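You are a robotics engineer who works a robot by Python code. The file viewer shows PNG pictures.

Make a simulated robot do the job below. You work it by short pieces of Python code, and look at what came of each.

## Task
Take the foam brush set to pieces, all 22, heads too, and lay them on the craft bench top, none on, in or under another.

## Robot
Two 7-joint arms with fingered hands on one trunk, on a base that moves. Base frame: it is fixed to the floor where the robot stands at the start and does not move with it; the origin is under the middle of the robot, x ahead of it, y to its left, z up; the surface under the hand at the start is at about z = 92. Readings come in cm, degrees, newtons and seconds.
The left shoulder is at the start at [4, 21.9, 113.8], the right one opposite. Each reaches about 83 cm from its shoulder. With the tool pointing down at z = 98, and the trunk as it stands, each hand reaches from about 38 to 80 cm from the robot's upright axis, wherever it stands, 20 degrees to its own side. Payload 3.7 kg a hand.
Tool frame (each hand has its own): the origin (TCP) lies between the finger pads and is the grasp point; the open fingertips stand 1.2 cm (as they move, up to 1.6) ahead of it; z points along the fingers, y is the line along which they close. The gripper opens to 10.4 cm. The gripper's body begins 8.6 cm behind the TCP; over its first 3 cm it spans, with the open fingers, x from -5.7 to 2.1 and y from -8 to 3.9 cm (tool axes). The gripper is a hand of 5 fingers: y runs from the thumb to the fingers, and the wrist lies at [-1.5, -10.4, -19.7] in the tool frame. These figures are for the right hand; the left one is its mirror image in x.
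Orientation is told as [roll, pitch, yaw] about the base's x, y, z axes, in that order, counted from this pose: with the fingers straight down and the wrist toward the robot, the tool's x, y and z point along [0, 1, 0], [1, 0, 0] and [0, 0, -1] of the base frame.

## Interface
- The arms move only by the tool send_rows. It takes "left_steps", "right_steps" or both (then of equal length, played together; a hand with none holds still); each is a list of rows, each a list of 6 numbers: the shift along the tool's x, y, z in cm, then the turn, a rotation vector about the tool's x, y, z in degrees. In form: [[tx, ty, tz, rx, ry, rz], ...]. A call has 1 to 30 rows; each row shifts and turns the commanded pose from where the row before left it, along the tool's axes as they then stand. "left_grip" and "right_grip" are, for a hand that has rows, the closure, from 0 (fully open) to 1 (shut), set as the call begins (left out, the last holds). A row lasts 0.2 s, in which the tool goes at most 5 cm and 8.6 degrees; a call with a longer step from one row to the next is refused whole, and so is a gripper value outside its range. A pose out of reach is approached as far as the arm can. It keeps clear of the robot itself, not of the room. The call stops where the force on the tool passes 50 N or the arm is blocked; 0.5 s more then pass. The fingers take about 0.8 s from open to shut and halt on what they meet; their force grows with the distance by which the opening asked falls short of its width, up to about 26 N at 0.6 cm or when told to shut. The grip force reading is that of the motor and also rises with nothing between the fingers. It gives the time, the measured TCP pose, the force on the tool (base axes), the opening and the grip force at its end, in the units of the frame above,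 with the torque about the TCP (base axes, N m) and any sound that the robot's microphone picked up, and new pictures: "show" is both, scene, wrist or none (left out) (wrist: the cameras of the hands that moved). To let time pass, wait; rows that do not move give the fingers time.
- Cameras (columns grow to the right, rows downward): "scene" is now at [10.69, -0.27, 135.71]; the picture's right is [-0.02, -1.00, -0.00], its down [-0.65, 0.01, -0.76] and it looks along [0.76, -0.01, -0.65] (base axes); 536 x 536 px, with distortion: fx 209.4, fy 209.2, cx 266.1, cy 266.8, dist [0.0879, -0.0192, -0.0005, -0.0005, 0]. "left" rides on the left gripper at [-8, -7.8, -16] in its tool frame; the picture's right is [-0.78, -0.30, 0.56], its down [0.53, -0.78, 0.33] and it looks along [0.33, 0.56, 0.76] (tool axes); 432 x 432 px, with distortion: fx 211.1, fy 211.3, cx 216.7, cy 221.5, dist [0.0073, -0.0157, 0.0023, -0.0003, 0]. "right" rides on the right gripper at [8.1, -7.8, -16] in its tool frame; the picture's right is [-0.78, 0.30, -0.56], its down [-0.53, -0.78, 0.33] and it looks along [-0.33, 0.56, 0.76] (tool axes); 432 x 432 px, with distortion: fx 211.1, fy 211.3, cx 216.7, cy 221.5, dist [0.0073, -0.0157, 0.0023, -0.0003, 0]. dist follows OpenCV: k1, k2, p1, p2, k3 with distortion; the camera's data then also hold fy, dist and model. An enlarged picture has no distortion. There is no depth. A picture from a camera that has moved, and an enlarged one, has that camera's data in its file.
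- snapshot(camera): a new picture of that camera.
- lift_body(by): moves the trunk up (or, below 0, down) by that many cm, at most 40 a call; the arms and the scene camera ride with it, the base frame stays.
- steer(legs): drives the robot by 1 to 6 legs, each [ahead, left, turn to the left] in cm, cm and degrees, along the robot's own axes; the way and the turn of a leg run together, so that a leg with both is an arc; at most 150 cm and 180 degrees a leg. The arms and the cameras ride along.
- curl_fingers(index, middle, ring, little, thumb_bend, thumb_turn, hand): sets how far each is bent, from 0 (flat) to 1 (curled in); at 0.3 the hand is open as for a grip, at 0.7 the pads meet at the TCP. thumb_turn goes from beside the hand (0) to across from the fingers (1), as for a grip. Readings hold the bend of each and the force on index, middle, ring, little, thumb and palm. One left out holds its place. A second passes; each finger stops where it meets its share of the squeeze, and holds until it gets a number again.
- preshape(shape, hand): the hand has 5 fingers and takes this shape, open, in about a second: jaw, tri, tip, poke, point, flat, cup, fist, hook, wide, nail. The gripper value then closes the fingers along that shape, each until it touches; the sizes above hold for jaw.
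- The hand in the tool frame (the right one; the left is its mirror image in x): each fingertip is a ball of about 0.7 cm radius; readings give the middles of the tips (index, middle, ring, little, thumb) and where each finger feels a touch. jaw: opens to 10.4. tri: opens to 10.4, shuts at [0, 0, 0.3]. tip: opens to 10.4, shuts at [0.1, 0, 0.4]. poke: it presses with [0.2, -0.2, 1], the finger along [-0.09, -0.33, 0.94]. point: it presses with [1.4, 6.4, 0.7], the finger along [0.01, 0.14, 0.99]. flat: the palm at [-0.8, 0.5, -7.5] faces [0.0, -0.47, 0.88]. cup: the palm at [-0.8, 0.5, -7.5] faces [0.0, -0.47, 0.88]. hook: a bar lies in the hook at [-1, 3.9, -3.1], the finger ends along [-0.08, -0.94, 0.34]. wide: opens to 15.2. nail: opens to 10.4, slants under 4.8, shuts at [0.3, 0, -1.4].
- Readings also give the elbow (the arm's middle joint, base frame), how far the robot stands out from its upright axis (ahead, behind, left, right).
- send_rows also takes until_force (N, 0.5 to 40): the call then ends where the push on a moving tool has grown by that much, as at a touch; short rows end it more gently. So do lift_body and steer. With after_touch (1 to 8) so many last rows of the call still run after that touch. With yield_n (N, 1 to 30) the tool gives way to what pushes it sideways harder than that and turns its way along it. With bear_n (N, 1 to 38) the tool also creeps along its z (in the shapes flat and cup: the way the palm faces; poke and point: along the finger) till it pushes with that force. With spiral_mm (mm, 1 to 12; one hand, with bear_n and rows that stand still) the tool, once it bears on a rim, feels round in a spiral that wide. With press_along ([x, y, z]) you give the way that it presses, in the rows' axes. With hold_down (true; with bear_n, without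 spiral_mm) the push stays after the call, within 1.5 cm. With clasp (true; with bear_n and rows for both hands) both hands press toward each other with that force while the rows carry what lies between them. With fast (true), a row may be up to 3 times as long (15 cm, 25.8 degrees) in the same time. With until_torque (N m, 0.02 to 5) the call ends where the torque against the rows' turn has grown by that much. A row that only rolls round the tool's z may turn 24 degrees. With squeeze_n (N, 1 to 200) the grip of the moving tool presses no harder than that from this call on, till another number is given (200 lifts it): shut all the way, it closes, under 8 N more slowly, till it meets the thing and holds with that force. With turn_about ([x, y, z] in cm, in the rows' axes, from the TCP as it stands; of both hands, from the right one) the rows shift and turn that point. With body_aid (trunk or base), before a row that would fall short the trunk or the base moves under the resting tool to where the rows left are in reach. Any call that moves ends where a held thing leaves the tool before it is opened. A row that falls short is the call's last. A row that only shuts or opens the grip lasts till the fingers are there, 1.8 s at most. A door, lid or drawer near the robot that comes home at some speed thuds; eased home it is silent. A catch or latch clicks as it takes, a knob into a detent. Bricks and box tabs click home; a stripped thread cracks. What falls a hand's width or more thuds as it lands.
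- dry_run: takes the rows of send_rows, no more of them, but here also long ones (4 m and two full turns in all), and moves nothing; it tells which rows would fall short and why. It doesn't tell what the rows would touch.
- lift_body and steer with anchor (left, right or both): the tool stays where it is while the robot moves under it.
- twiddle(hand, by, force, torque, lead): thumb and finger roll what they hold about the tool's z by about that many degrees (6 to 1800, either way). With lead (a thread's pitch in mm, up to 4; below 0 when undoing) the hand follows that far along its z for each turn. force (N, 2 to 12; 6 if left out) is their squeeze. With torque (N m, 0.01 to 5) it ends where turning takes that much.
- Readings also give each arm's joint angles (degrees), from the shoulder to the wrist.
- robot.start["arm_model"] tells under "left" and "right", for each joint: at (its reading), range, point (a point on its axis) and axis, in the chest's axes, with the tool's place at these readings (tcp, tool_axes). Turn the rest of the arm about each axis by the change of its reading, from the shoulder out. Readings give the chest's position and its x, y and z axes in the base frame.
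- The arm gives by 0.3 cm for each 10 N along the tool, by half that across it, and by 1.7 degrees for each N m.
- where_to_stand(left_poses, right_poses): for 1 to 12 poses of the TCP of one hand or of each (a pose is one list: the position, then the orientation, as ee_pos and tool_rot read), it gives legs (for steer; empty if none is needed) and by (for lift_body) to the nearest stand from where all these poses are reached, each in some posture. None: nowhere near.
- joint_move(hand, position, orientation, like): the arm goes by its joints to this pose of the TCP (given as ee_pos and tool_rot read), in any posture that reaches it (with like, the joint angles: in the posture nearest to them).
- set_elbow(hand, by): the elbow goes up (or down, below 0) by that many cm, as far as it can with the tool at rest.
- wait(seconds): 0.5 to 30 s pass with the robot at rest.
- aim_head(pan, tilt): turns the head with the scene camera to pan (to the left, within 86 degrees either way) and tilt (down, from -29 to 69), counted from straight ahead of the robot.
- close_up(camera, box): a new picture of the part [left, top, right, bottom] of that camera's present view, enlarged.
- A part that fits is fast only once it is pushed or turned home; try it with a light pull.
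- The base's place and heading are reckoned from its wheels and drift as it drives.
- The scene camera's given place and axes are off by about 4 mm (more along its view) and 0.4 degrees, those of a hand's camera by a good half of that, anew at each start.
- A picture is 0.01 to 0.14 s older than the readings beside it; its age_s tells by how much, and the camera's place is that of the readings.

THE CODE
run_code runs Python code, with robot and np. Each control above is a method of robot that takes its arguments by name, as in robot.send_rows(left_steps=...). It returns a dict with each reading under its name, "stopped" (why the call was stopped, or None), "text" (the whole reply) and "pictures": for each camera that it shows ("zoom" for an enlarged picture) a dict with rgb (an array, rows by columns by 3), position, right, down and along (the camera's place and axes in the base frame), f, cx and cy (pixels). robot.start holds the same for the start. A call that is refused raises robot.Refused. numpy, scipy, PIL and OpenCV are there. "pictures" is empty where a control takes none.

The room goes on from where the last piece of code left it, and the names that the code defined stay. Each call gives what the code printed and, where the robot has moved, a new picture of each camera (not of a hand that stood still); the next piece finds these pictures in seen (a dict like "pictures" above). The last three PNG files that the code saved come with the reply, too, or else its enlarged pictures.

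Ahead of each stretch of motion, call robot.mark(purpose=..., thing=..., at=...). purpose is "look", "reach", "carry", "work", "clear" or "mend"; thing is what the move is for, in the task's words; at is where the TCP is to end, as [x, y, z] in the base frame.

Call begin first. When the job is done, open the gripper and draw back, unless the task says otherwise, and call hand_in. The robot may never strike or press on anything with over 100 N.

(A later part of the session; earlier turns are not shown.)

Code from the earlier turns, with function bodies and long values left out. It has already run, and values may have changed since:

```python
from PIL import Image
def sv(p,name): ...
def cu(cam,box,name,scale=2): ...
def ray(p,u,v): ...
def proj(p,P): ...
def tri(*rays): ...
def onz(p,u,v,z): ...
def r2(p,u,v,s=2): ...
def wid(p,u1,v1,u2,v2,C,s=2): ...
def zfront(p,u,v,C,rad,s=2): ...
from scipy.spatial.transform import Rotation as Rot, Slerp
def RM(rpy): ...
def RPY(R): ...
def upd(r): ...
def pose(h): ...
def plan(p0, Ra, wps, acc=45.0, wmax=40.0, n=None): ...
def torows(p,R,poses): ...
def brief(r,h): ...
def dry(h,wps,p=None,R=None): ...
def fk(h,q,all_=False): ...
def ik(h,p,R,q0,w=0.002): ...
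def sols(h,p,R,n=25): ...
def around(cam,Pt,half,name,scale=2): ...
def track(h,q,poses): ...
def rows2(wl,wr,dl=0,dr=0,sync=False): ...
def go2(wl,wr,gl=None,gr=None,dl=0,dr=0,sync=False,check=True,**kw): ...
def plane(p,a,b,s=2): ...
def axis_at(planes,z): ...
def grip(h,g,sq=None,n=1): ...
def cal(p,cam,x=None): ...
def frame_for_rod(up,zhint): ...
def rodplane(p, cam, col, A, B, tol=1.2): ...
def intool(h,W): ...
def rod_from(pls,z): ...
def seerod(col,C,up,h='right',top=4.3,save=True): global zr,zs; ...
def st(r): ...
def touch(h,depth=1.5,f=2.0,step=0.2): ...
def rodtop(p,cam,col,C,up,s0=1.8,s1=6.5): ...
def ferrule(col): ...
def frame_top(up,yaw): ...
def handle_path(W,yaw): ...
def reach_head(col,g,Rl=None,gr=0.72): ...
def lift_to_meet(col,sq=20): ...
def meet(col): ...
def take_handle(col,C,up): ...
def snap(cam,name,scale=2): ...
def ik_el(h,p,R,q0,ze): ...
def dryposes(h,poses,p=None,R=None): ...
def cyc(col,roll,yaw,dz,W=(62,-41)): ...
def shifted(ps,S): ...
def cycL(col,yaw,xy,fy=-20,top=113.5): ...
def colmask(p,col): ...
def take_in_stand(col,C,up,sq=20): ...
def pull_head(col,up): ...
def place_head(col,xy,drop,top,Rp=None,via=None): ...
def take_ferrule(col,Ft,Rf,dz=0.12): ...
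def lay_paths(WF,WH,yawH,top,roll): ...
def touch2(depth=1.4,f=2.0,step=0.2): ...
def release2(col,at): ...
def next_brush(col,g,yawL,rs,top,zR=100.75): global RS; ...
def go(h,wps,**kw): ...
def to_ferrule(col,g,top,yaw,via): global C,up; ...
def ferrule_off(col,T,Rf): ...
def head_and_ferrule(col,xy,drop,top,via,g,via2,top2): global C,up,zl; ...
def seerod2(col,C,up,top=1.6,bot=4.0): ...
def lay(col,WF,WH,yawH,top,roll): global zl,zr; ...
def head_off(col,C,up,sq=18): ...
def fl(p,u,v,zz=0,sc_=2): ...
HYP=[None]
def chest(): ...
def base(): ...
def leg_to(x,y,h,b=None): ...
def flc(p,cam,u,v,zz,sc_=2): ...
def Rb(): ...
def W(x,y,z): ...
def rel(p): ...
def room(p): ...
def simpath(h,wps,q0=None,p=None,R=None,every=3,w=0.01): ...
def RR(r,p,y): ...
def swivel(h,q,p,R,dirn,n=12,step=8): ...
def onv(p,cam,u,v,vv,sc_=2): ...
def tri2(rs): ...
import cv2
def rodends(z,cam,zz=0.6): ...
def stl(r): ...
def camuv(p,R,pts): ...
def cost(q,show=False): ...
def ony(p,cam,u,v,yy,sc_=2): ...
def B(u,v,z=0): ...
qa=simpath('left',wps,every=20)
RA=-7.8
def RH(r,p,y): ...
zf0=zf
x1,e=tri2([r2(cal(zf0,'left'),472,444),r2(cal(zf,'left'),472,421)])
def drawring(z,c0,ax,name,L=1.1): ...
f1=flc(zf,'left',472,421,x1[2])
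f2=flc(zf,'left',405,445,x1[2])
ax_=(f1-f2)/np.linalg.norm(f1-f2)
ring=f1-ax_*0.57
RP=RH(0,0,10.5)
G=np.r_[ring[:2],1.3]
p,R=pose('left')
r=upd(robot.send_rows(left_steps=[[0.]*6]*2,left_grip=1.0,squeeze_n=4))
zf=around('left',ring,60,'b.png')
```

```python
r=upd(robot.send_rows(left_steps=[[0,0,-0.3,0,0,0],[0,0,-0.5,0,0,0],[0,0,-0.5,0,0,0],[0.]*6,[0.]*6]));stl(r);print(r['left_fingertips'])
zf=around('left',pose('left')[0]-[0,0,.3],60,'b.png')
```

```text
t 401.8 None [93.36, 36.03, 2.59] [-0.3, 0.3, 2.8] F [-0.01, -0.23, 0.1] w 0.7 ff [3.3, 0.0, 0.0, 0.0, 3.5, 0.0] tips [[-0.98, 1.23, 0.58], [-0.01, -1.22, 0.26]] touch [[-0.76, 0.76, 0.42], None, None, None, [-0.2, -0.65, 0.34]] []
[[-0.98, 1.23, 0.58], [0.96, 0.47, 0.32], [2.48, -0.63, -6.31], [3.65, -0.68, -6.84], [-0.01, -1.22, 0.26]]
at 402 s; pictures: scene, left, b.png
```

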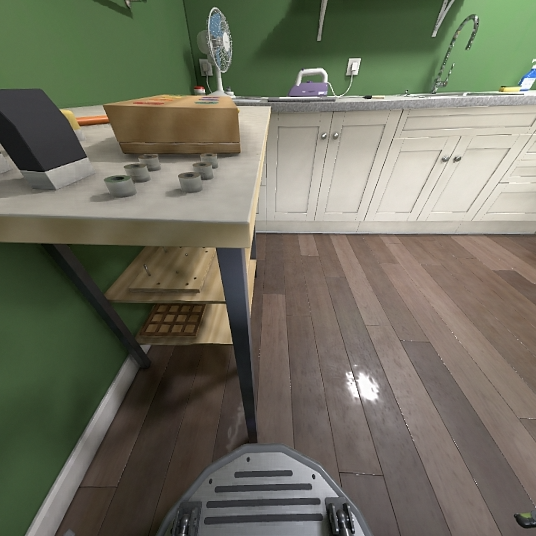

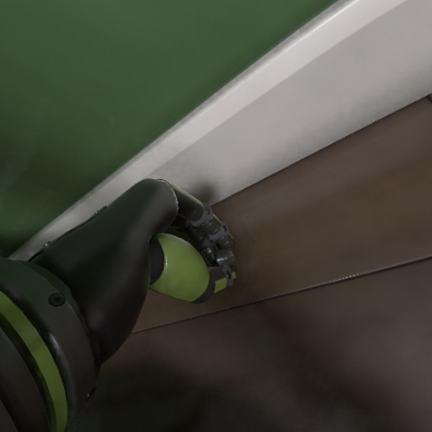

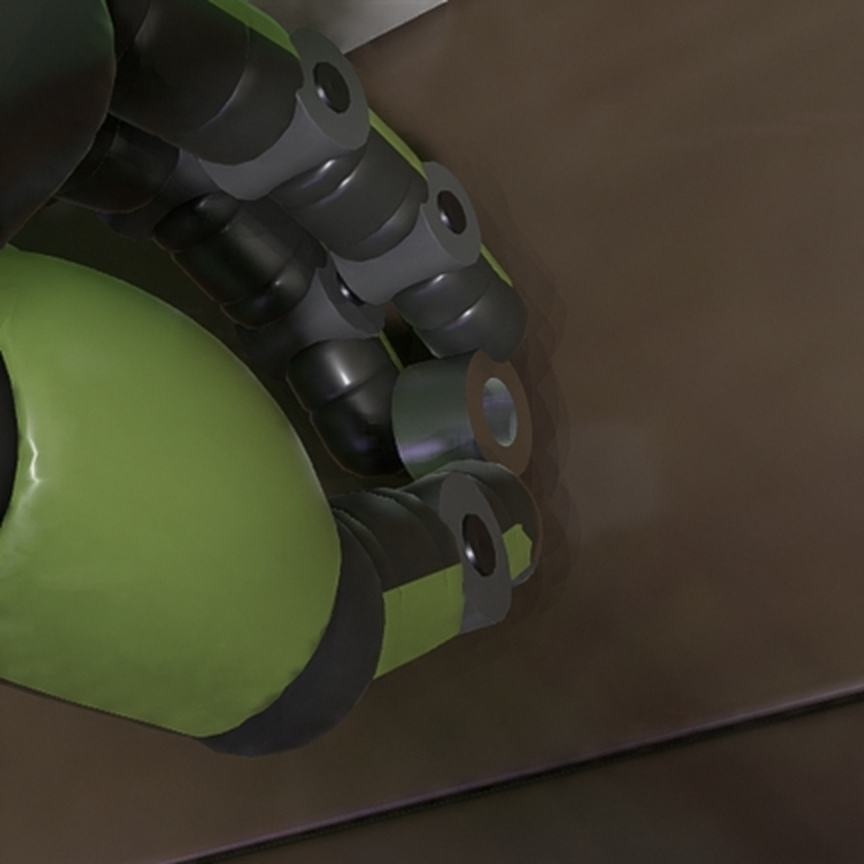

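```python
robot.mark(purpose='carry',thing='ferrule of the orange brush',at=B(78.9,-5.9,93.3).tolist())
r=go('left',[(B(83,46,8.5),RH(0,0,8),10,0)]);stl(r);print(r['left_joint angles'],room(r['left_elbow']))
assert min(r['left_finger forces'][0],r['left_finger forces'][4])>2
h0=base()[2];c1=B(-10,46.5);l1=leg_to(c1[0],c1[1],h0);print(l1)
r=upd(robot.steer(legs=[l1]));stl(r);print(room(np.r_[base()[:2],0]),base()[2]-RA)
```

```text
left t 403.3 stop None pos [88.29, 34.26, 8.31] rot [0.4, -0.3, 0.1] F [-0.2, 0.4, 0.4] w 0.66 gf 4.0 ff [3.5, 0.0, 0.0, 0.0, 3.3, 0.0]
t 403.3 None [88.29, 34.26, 8.31] [0.4, -0.3, 0.1] F [-0.2, 0.4, 0.4] w 0.66 ff [3.5, 0.0, 0.0, 0.0, 3.3, 0.0] tips [[-0.98, 1.23, 0.58], [-0.01, -1.22, 0.26]] touch [[-0.81, 0.72, 0.3], None, None, None, [-0.16, -0.7, 0.32]] []
[-37.9, 13.0, 8.9, 76.7, -29.3, -47.7, 116.5] [65.21 62.78 51.11]
[-1.052614572723589, -46.456399765751556, 0.0]
t 406.3 None [42.48, 39.03, 8.4] [0.2, -0.3, -0.3] F [0.8, -0.6, -0.1] w 0.66 ff [3.4, 0.1, 0.0, 0.0, 3.4, 0.1] tips [[-0.98, 1.23, 0.58], [-0.01, -1.22, 0.26]] touch [[-0.85, 0.74, 0.44], None, None, None, [-0.25, -0.68, 0.23]] []
[-9.89 46.77  0.  ] -87.60000000000001
at 406 s; pictures: scene, right, left
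```

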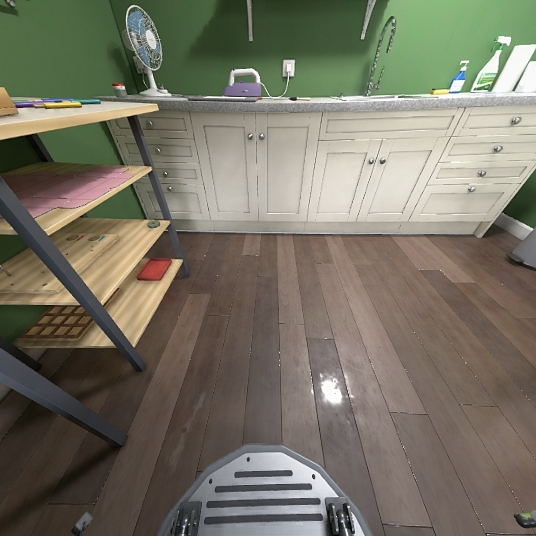

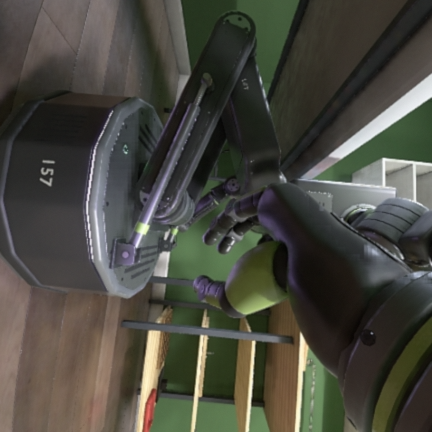

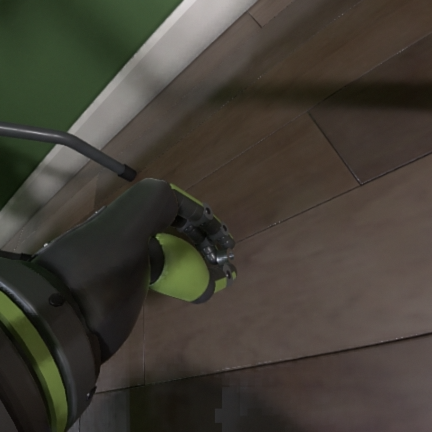

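```python
c2=B(-20,-17);l2=leg_to(c2[0],c2[1],RA);print(l2)
b0=base();obs={'benchleg':(42,17),'footL':(-69,69),'chair':(-110,17)}
pts={'hand':(4.5,51),'cam':(13,38),'knee1':(-48,13),'knee2':(-48,-13),'rwrist':(13,-66)}
mn={}
for t in np.linspace(0.001,1,40):
    th=np.radians(l2[2]*t);V=np.array([[np.sin(th),-(1-np.cos(th))],[1-np.cos(th),np.sin(th)]])/th
    d=V@(np.array(l2[:2])*t);R_=Rot.from_euler('z',b0[2],degrees=True).as_matrix()[:2,:2];pos=b0[:2]+R_@d
    Rt=Rot.from_euler('z',b0[2]+l2[2]*t,degrees=True).as_matrix()[:2,:2]
    for n,x in pts.items():
        u=room(np.r_[pos+Rt@np.array(x),0])[:2]
        for m,o in obs.items(): mn[n,m]=min(mn.get((n,m),1e9),np.linalg.norm(u-o))
print({k:round(v) for k,v in mn.items() if v<35})
assert min(mn.values())>10
r=upd(robot.steer(legs=[l2]));stl(r);print(room(np.r_[base()[:2],0]),base()[2]-RA)
assert min(r['left_finger forces'][0],r['left_finger forces'][4])>2 and not r['stopped']
r=upd(robot.lift_body(by=34));stl(r)
s=snap('scene','s.png')
```

```text
[40.68959173288025, -58.56514926889261, 87.60000000000001]
{('hand', 'benchleg'): 27, ('cam', 'benchleg'): 23, ('knee1', 'footL'): 18, ('knee2', 'footL'): 11, ('knee2', 'chair'): 34, ('rwrist', 'chair'): 33}
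t 410.6 None [-13.02, 31.77, 8.28] [0.1, -0.2, 91.0] F [-0.3, 0.1, 0.8] w 0.66 ff [3.2, 0.0, 0.0, 0.0, 3.3, 0.0] tips [[-0.98, 1.23, 0.58], [-0.01, -1.22, 0.26]] touch [[-0.8, 0.68, 0.38], None, None, None, [-0.21, -0.66, 0.35]] []
[-17.94 -16.47   0.  ] 4.1
t 415.3 None [-12.92, 31.77, 42.31] [0.1, -0.2, 91.0] F [0.3, -0.2, 0.3] w 0.66 ff [3.2, 0.0, 0.0, 0.1, 3.2, 0.0] tips [[-0.98, 1.23, 0.58], [-0.01, -1.22, 0.26]] touch [[-0.8, 0.73, 0.4], None, None, None, [-0.16, -0.68, 0.3]] []
at 415 s; pictures: scene, right, left, s.png
```

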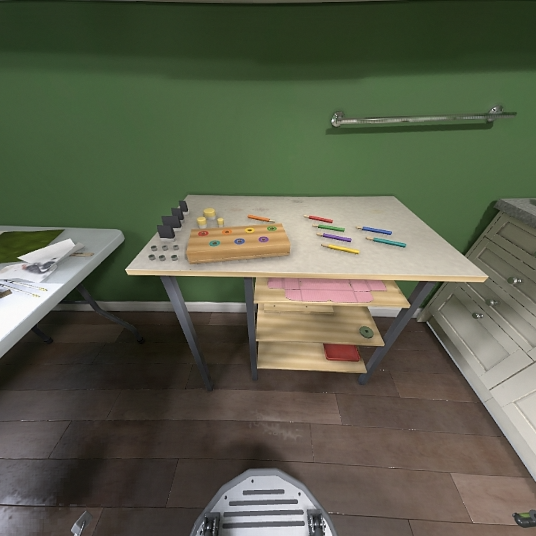

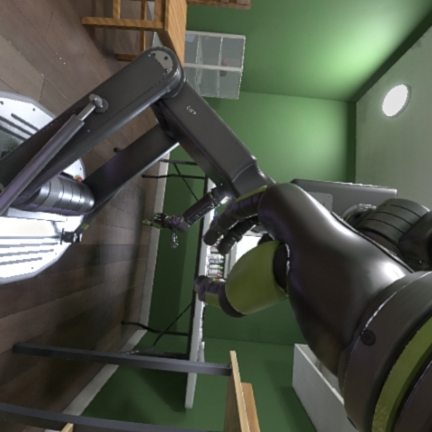

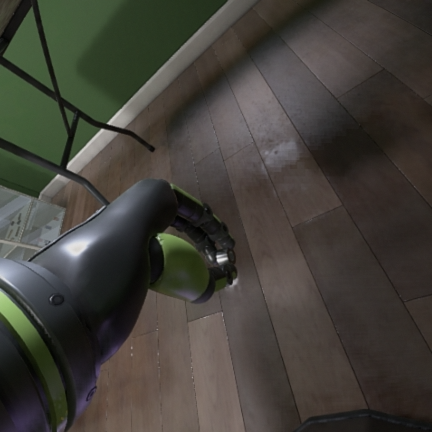

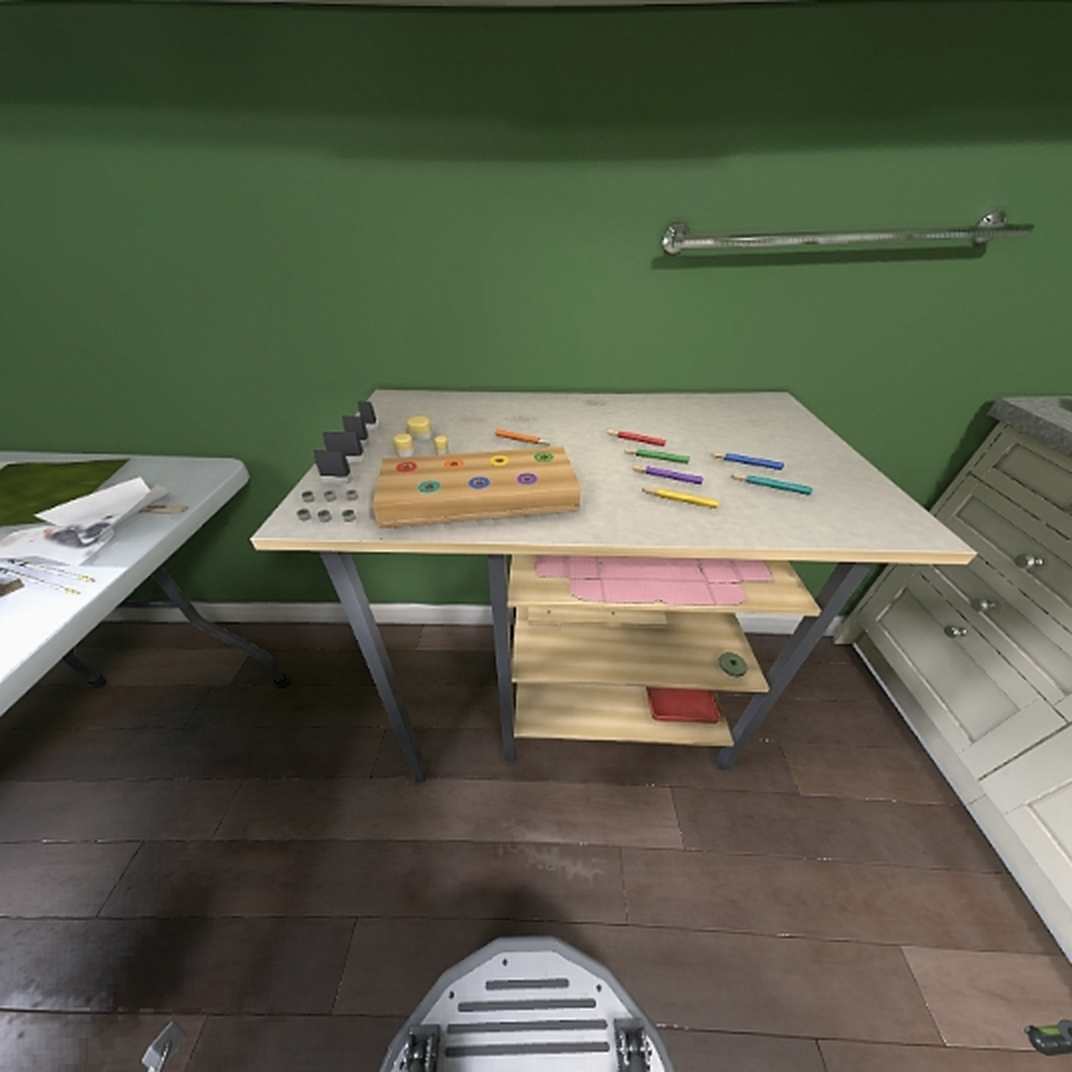

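```python
for n,(u,v,zz) in dict(corner=(251,538,92.2),cornerR=(977,553,92.2),back=(376,390,92.2),obutt=(497,432,92.8),opin=(549,442,92.8),purple=(419,438,92.2),teal=(442,453,92.2),redpin=(609,432,92.8),standBR=(563,447,96.3)).items(): print(n,fl(s,u,v,zz).round(1))
print(base())
wps=[(W(32,34,60),RR(0,-3,45),22,12),(W(43,10,92),RR(0,-3,5),22,10),(W(44,2,104),RR(0,0,-10),20,0)]
q=simpath('left',wps,every=4)
print(rel(fk('left',q,True)[2][3]))
d=dry('left',wps)
HYP[0]=(7,-20,-5,110.4)
for T,yw in [([78,-16,93.3],-20)]:
    q2,e=ik('left',np.array(T),RM([0,0,yw]),q,w=.005);print(q2.round(0),round(e,2),fk('left',q2,True)[2][3].round(0))
HYP[0]=None
```

```text
corner [40.6 21.3 92.2]
cornerR [ 28.8 -77.9  92.2]
back [96.6 14.7 92.2]
obutt [ 70.8 -14.5  92.8]
opin [ 65.6 -24.7  92.8]
purple [70.5  1.4 92.2]
teal [63.9 -3.7 92.2]
redpin [ 68.7 -37.5  92.8]
standBR [ 56.8 -26.1  96.3]
[-20.02 -13.87  -3.7 ]
0 [-38.  13.   8.  78. -30. -48. 115.] e 0.0 el v,z [12. 85.] wr [19. 63.] tcp [29. 43.]
4 [-36.  19.  -1. 100. -28. -60.  97.] e 0.0 el v,z [14. 85.] wr [15. 70.] tcp [25. 51.]
8 [-24.  27. -11. 116. -19. -72.  73.] e 0.01 el v,z [19. 84.] wr [11. 80.] tcp [19. 61.]
12 [ -4.  25. -20. 132. -10. -95.  54.] e 0.01 el v,z [18. 82.] wr [ 5. 93.] tcp [10. 74.]
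16 [  19.   -4.  -18.  133.  -18. -115.   16.] e 0.09 el v,z [ 3. 81.] wr [ -1. 106.] tcp [-0. 87.]
20 [  35.  -23.  -19.  126.  -24. -115.   -0.] e 4.29 el v,z [-6. 88.] wr [ -7. 116.] tcp [ -9. 101.]
22 [  40.  -23.  -20.  123.  -18. -115.    2.] e 5.6 el v,z [-6. 90.] wr [ -8. 118.] tcp [-11. 104.]
[23.52  8.64 89.79]
23 1 every row is in reach
left fingertips at the last pose, as now bent (base frame): [[25.2, -15.8, 103.4], [25.0, -13.9, 103.6], [24.2, -12.0, 110.2], [24.5, -10.9, 110.7], [22.9, -14.3, 103.6]]
[ 69.  -9.   0.  48.   2. -81.  -8.] 0.02 [ 42.  -6. 101.]
at 415 s; pictures: scene
```

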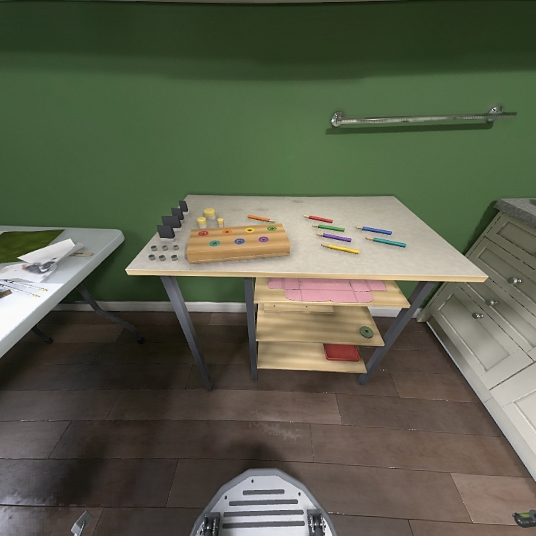

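```python
pm=W(40,22,66);Rm=RR(0,-5,15)
r=upd(robot.joint_move(hand='left',position=pm.tolist(),orientation=RPY(Rm).tolist(),like=qa.tolist()));stl(r);print(r['left_joint angles'])
assert min(r['left_finger forces'][0],r['left_finger forces'][4])>2 and not r['stopped']
r=go('left',[(W(43,8,92),RR(0,-5,0),22,10),(W(44,2,104),RR(0,0,-10),20,0)]);stl(r);print(r['left_joint angles'],r['left_elbow'])
assert min(r['left_finger forces'][0],r['left_finger forces'][4])>2 and not r['stopped']
q=np.array(r['left_joint angles'])
HYP[0]=(7,-20,-5,110.4)
for T,yw in [([77,-14,93.3],-20)]:
    q2,e=ik('left',np.array(T),RM([0,0,yw]),q,w=.005);print(q2.round(0),round(e,2),fk('left',q2,True)[2][3].round(0))
HYP[0]=None
```

```text
t 418.8 None [21.25, 5.5, 66.03] [0.3, -4.8, 11.3] F [0.1, 0.8, -0.6] w 0.65 ff [3.2, 0.1, 0.1, 0.0, 3.1, 0.1] tips [[-0.98, 1.23, 0.58], [-0.01, -1.22, 0.26]] touch [[-0.76, 0.72, 0.4], None, None, None, [-0.22, -0.7, 0.27]] []
[47.2, 52.7, -94.4, 116.9, 3.5, -74.0, 102.4]
left t 422.5 stop None pos [23.76, -14.57, 103.83] rot [-0.4, -0.3, -13.5] F [0.7, 0.0, 0.5] w 0.65 gf 4.1 ff [3.0, 0.1, 0.0, 0.1, 3.0, 0.1]
t 422.5 None [23.76, -14.57, 103.83] [-0.4, -0.3, -13.5] F [0.7, 0.0, 0.5] w 0.65 ff [3.0, 0.1, 0.0, 0.1, 3.0, 0.1] tips [[-0.98, 1.23, 0.58], [-0.01, -1.22, 0.26]] touch [[-0.73, 0.8, 0.43], None, None, None, [-0.25, -0.69, 0.29]] []
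[94.6, 24.7, -68.2, 114.3, 66.3, -101.1, 72.8] [15.14, 17.48, 113.47]
[ 85.  19. -72.  55.  64. -65.  20.] 0.02 [ 44.   8. 108.]
at 422 s; pictures: scene, left
```

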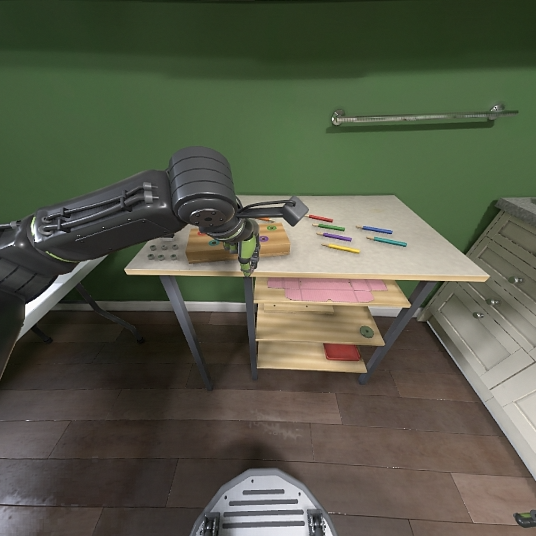

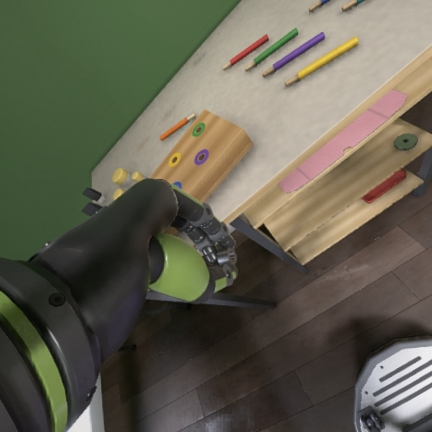

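```python
WF=np.array([78,-13,93.3])
robot.mark(purpose='carry',thing='ferrule of the orange brush',at=WF.tolist())
l=leg_to(6.3,-18.5,-6);r=upd(robot.steer(legs=[l]));stl(r);print(base())
assert min(r['left_finger forces'][0],r['left_finger forces'][4])>2 and not r['stopped']
r=go('left',[(WF+[-3,-1,10],RM([0,0,-20]),18,5),(WF+[0,0,1.1],RM([0,0,-22]),12,0)]);stl(r);print(r['left_joint angles'],r['left_elbow'])
zl=around('left',WF,130,'a.png')
```

```text
t 424.9 None [49.57, -20.44, 103.97] [-0.2, -0.2, -15.7] F [0.5, 0.9, -0.1] w 0.65 ff [2.9, 0.0, 0.0, 0.0, 3.0, 0.1] tips [[-0.98, 1.23, 0.58], [-0.01, -1.22, 0.26]] touch [[-0.88, 0.85, 0.43], None, None, None, [-0.22, -0.71, 0.27]] []
[  5.32 -18.37  -6.  ]
left t 428.4 stop None pos [77.85, -13.2, 94.4] rot [0.1, 0.0, -21.6] F [0.1, 0.1, -0.2] w 0.7 gf 3.7 ff [2.8, 0.0, 0.0, 0.1, 2.9, 0.0]
t 428.4 None [77.85, -13.2, 94.4] [0.1, 0.0, -21.6] F [0.1, 0.1, -0.2] w 0.7 ff [2.8, 0.0, 0.0, 0.1, 2.9, 0.0] tips [[-0.89, 1.12, 0.49], [-0.01, -1.22, 0.26]] touch [[-0.79, 0.8, 0.46], None, None, None, [-0.25, -0.73, 0.31]] []
[86.0, 14.3, -67.2, 42.7, 64.4, -65.1, 10.9] [43.16, 5.57, 109.34]
at 428 s; pictures: scene, right, left, a.png
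```

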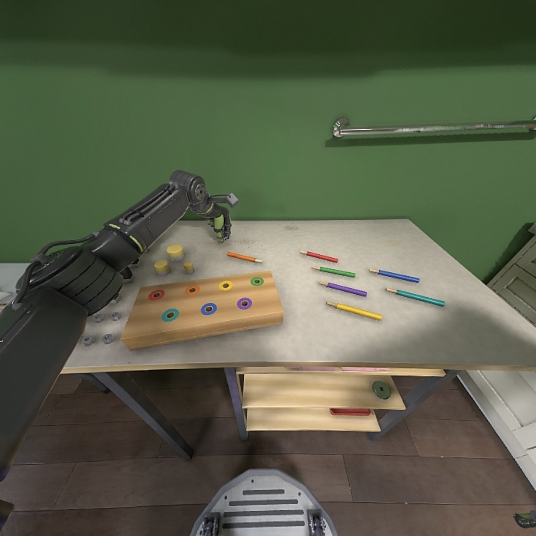

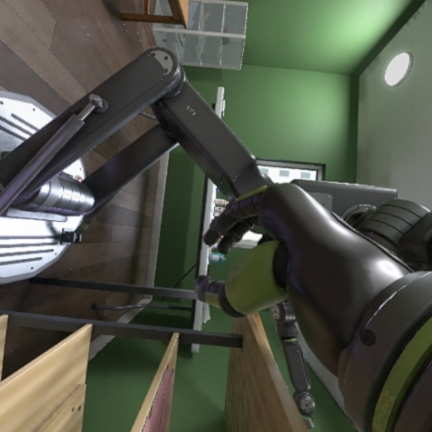

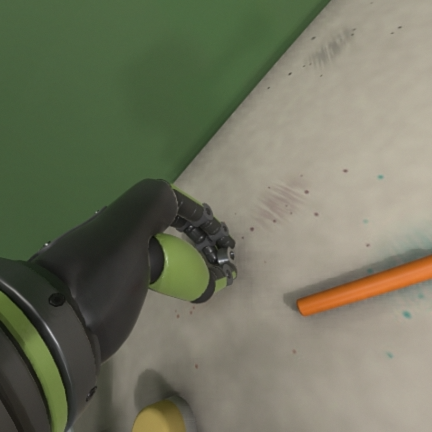

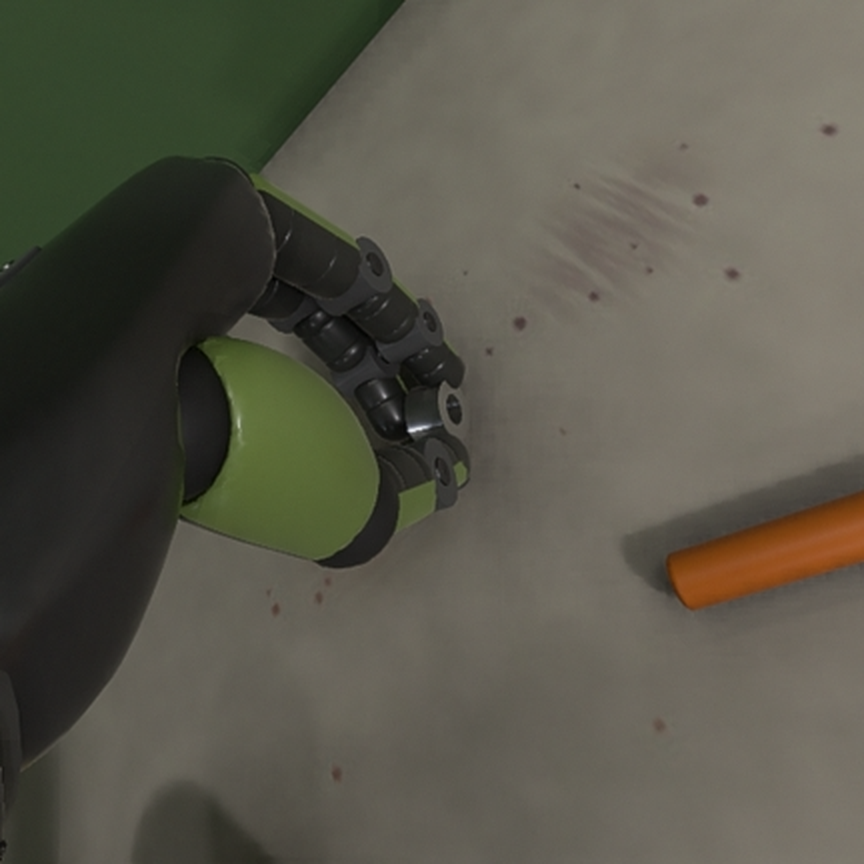

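```python
r=touch('left',1.8,f=1.8);stl(r)
if r['stopped']:
    robot.mark(purpose='clear',thing='ferrule of the orange brush',at=[48,-12,107])
    r=upd(robot.send_rows(left_steps=[[0.]*6]*2,left_grip=0.7));stl(r)
zl=around('left',WF,90,'a.png')
```

```text
left t 430.6 stop stopped in row 8 (left hand): the force on the tool changed by as much as was asked; the commanded pose now lies on the row's line, as far along as the tool got pos [77.93, -13.27, 93.29] rot [0.1, 0.0, -22.2] F [0.4, -0.9, 1.0] w 0.7 gf 4.0 ff [4.0, 0.0, 0.0, 0.0, 3.2, 0.1]
t 430.6 stopped in row 8 (left hand): the force on the tool changed by as much as was asked; the commanded pose now lies on the row's line, as far along as the tool got [77.93, -13.27, 93.29] [0.1, 0.0, -22.2] F [0.4, -0.9, 1.0] w 0.7 ff [4.0, 0.0, 0.0, 0.0, 3.2, 0.1] tips [[-0.89, 1.12, 0.49], [-0.01, -1.22, 0.26]] touch [[-0.66, 0.86, 0.6], None, None, None, [-0.29, -0.72, 0.27]] []
t 432.2 None [77.92, -13.26, 93.28] [0.1, 0.0, -22.1] F [0.28, 0.03, 0.1] w 3.12 ff [0.0, 0.0, 0.0, 0.1, 0.1, 0.0] tips [[-0.93, 2.34, 0.39], [0.0, -2.36, 0.29]] touch None []
at 432 s; pictures: scene, left, a.png
```

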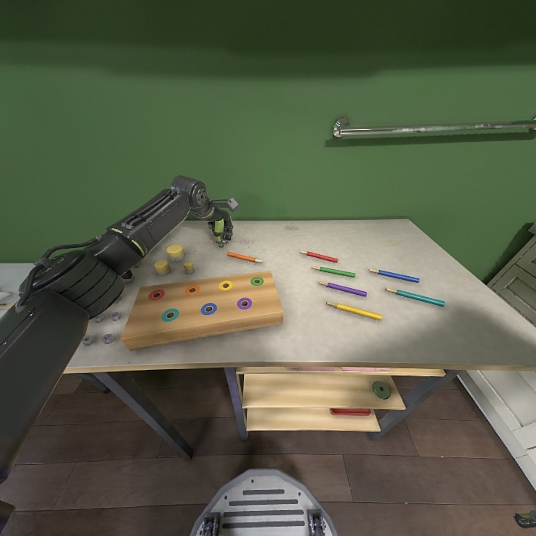

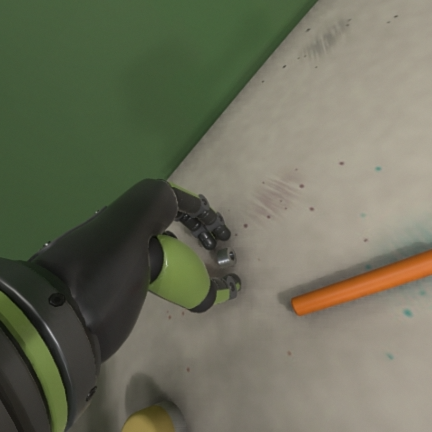

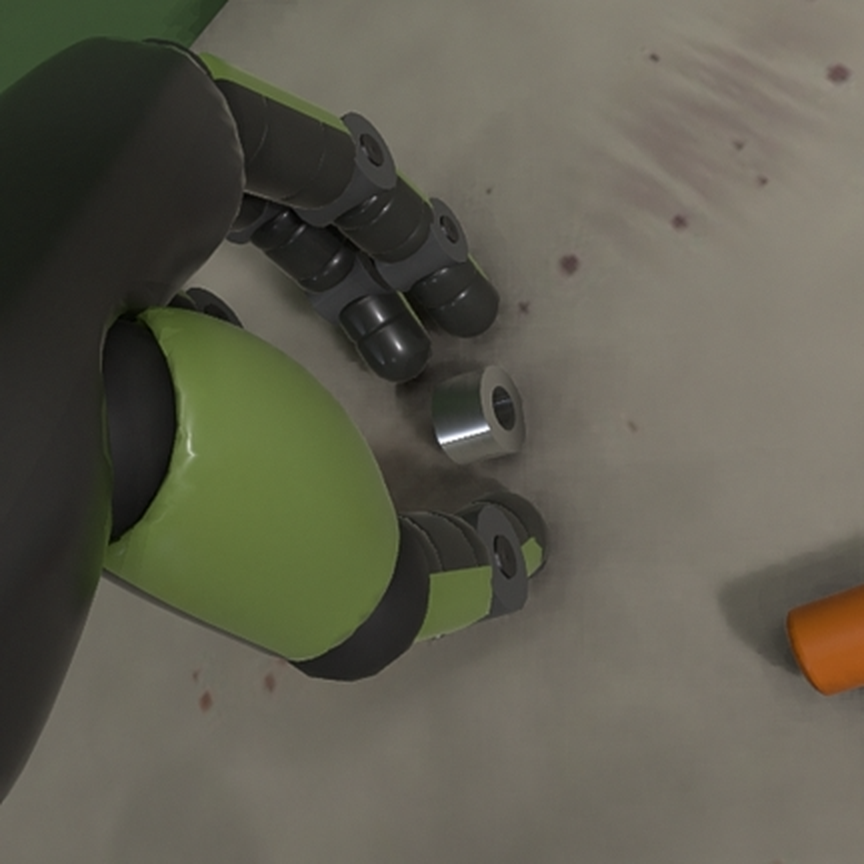

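```python
p,R=pose('left')
E=W(42,10,122)
robot.mark(purpose='clear',thing='foam brush set, all pieces laid out',at=E.tolist())
r=go('left',[(p+[0,0,2.5],None,6,0.5),(p+[-0.5,0,7],None,12,0)])
pr,Rr=pose('right')
r=go2([(p+[-6,1,17],None,20,6),(E,RR(0,0,0),22,0)],[(pr,None,5,0)],gl=0.0,gr=0.0)
print(r['left_joint angles'],r['left_elbow'],r['left_grip_width'],r['right_grip_width'])
s=snap('scene','s.png')
z1=cu('scene',[70,215,250,395],'a.png');z2=cu('scene',[270,190,460,380],'b.png')
```

```text
left t 433.7 stop None pos [77.28, -13.21, 100.05] rot [0.1, 0.0, -22.2] F [-0.5, -0.2, -0.4] w 3.12 gf 0.0 ff [0.0, 0.1, 0.0, 0.0, 0.1, 0.1]
left t 437.0 stop None pos [48.09, -12.88, 122.37] rot [-0.2, -0.2, -5.7] F [0.3, 0.7, -0.8] w 10.34 gf 0.1 ff [0.1, 0.0, 0.0, 0.0, 0.0, 0.0]
right t 437.0 stop None pos [10.8, -59.57, 78.57] rot [-57.5, -12.7, 143.1] F [0.4, 0.0, 0.4] w 9.61 gf 0.1 ff [0.0, 0.0, 0.0, 0.1, 0.1, 0.0]
[130.4, 32.1, -78.6, 97.8, 94.6, -102.5, 66.9] [34.06, 16.07, 128.63] 10.34 9.61
at 438 s; pictures: scene, right, left, s.png, a.png, b.png
```

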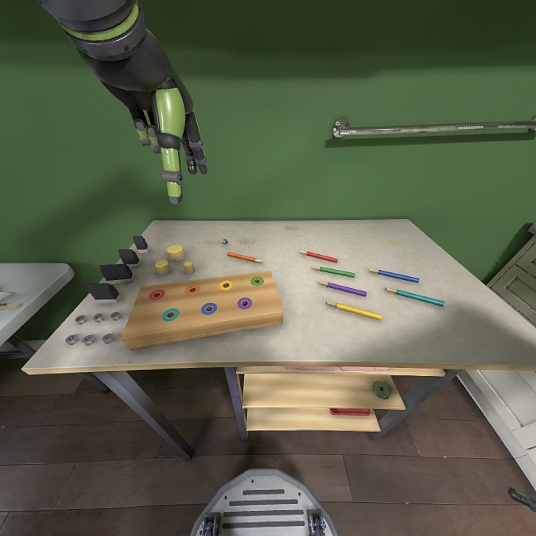

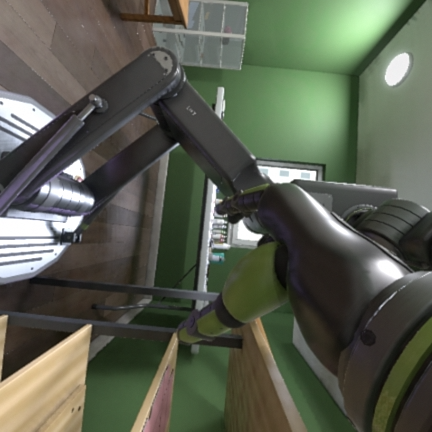

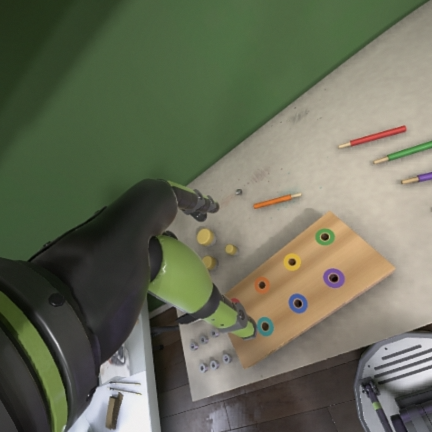

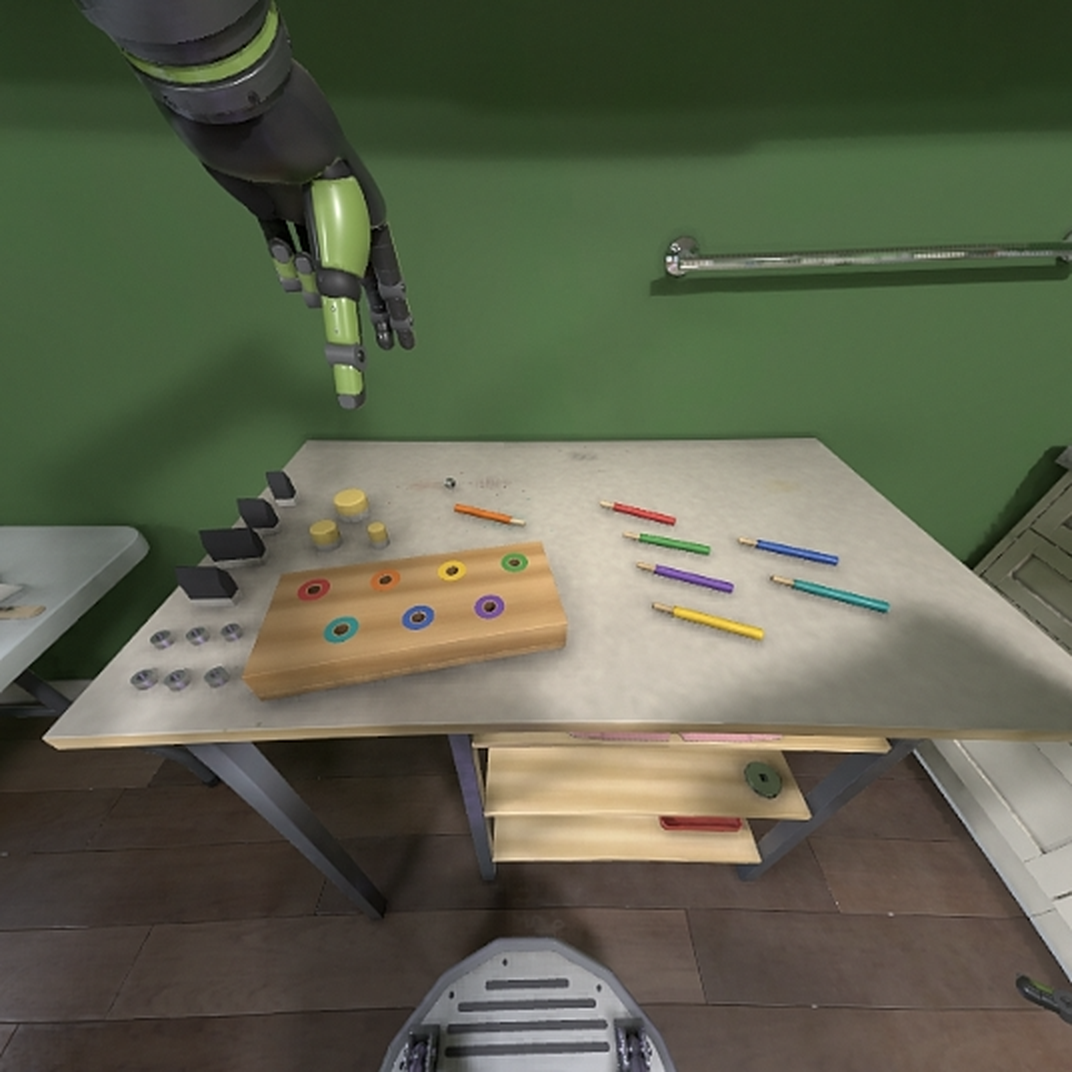

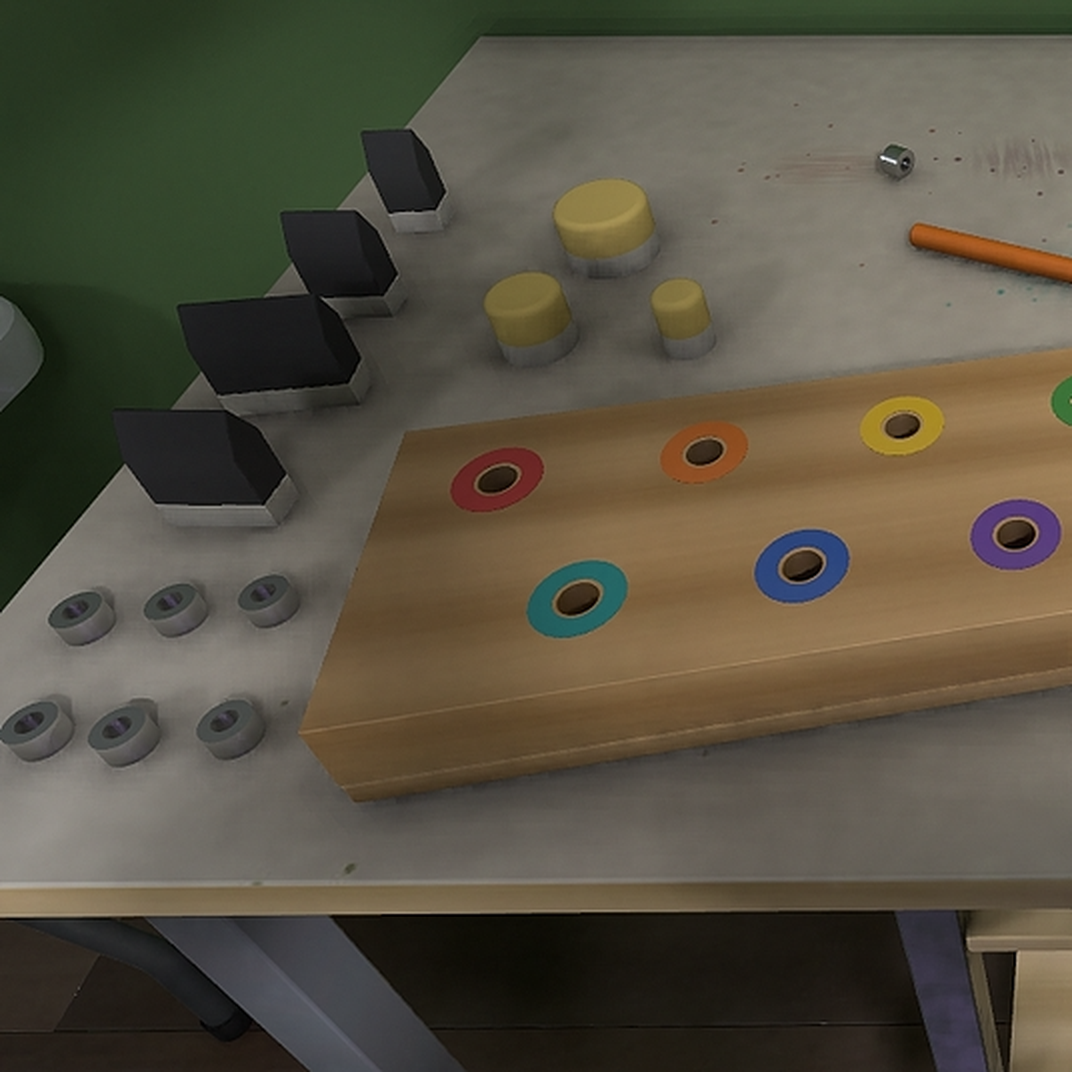

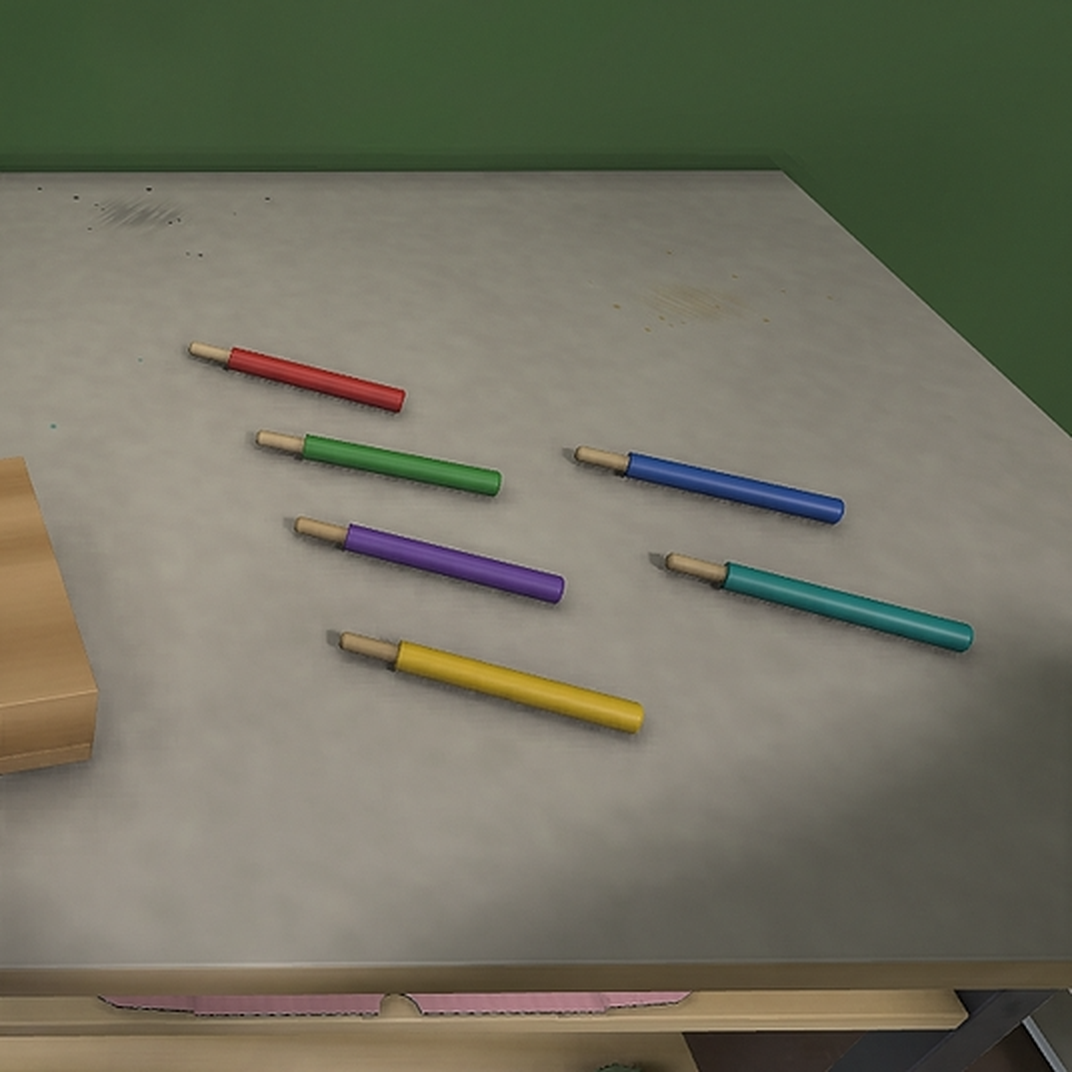

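```python
a=robot.close_up(camera='scene',box=[60,200,460,400])['pictures']['zoom']['rgb'].astype(int)
print(flc(z1,'scene',896,162,93.0).round(1))
r=upd(robot.wait(seconds=3))
b=robot.close_up(camera='scene',box=[60,200,460,400])['pictures']['zoom']['rgb'].astype(int)
d=cv2.GaussianBlur(np.abs(a-b).max(2).astype(np.float32),(5,5),0);print(d.max(),(d>30).sum(),r['left_grip_width'],r['right_grip_width'])
z3=cu('scene',[70,215,250,395],'a.png')
```

```text
[ 77.2 -13.6  93. ]
7.359375 0 10.34 9.61
at 444 s; pictures: scene, a.png
```

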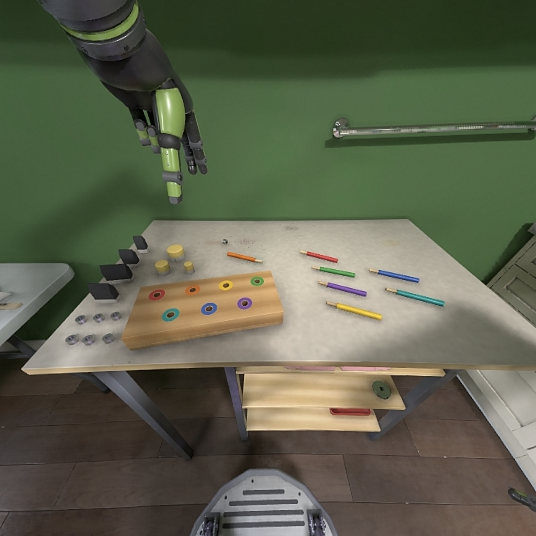

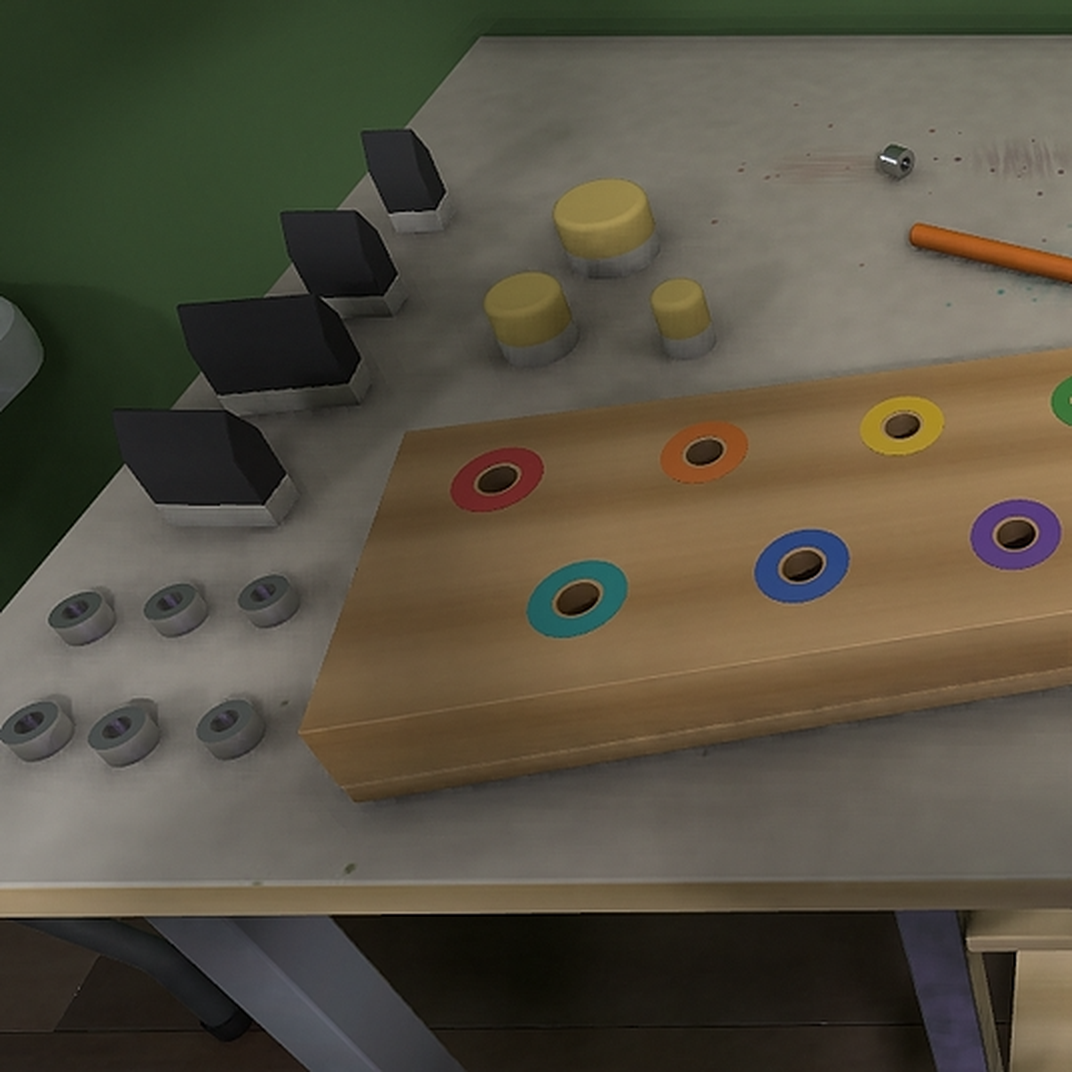

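Request:
hand_in()

```text
Handed in.
```

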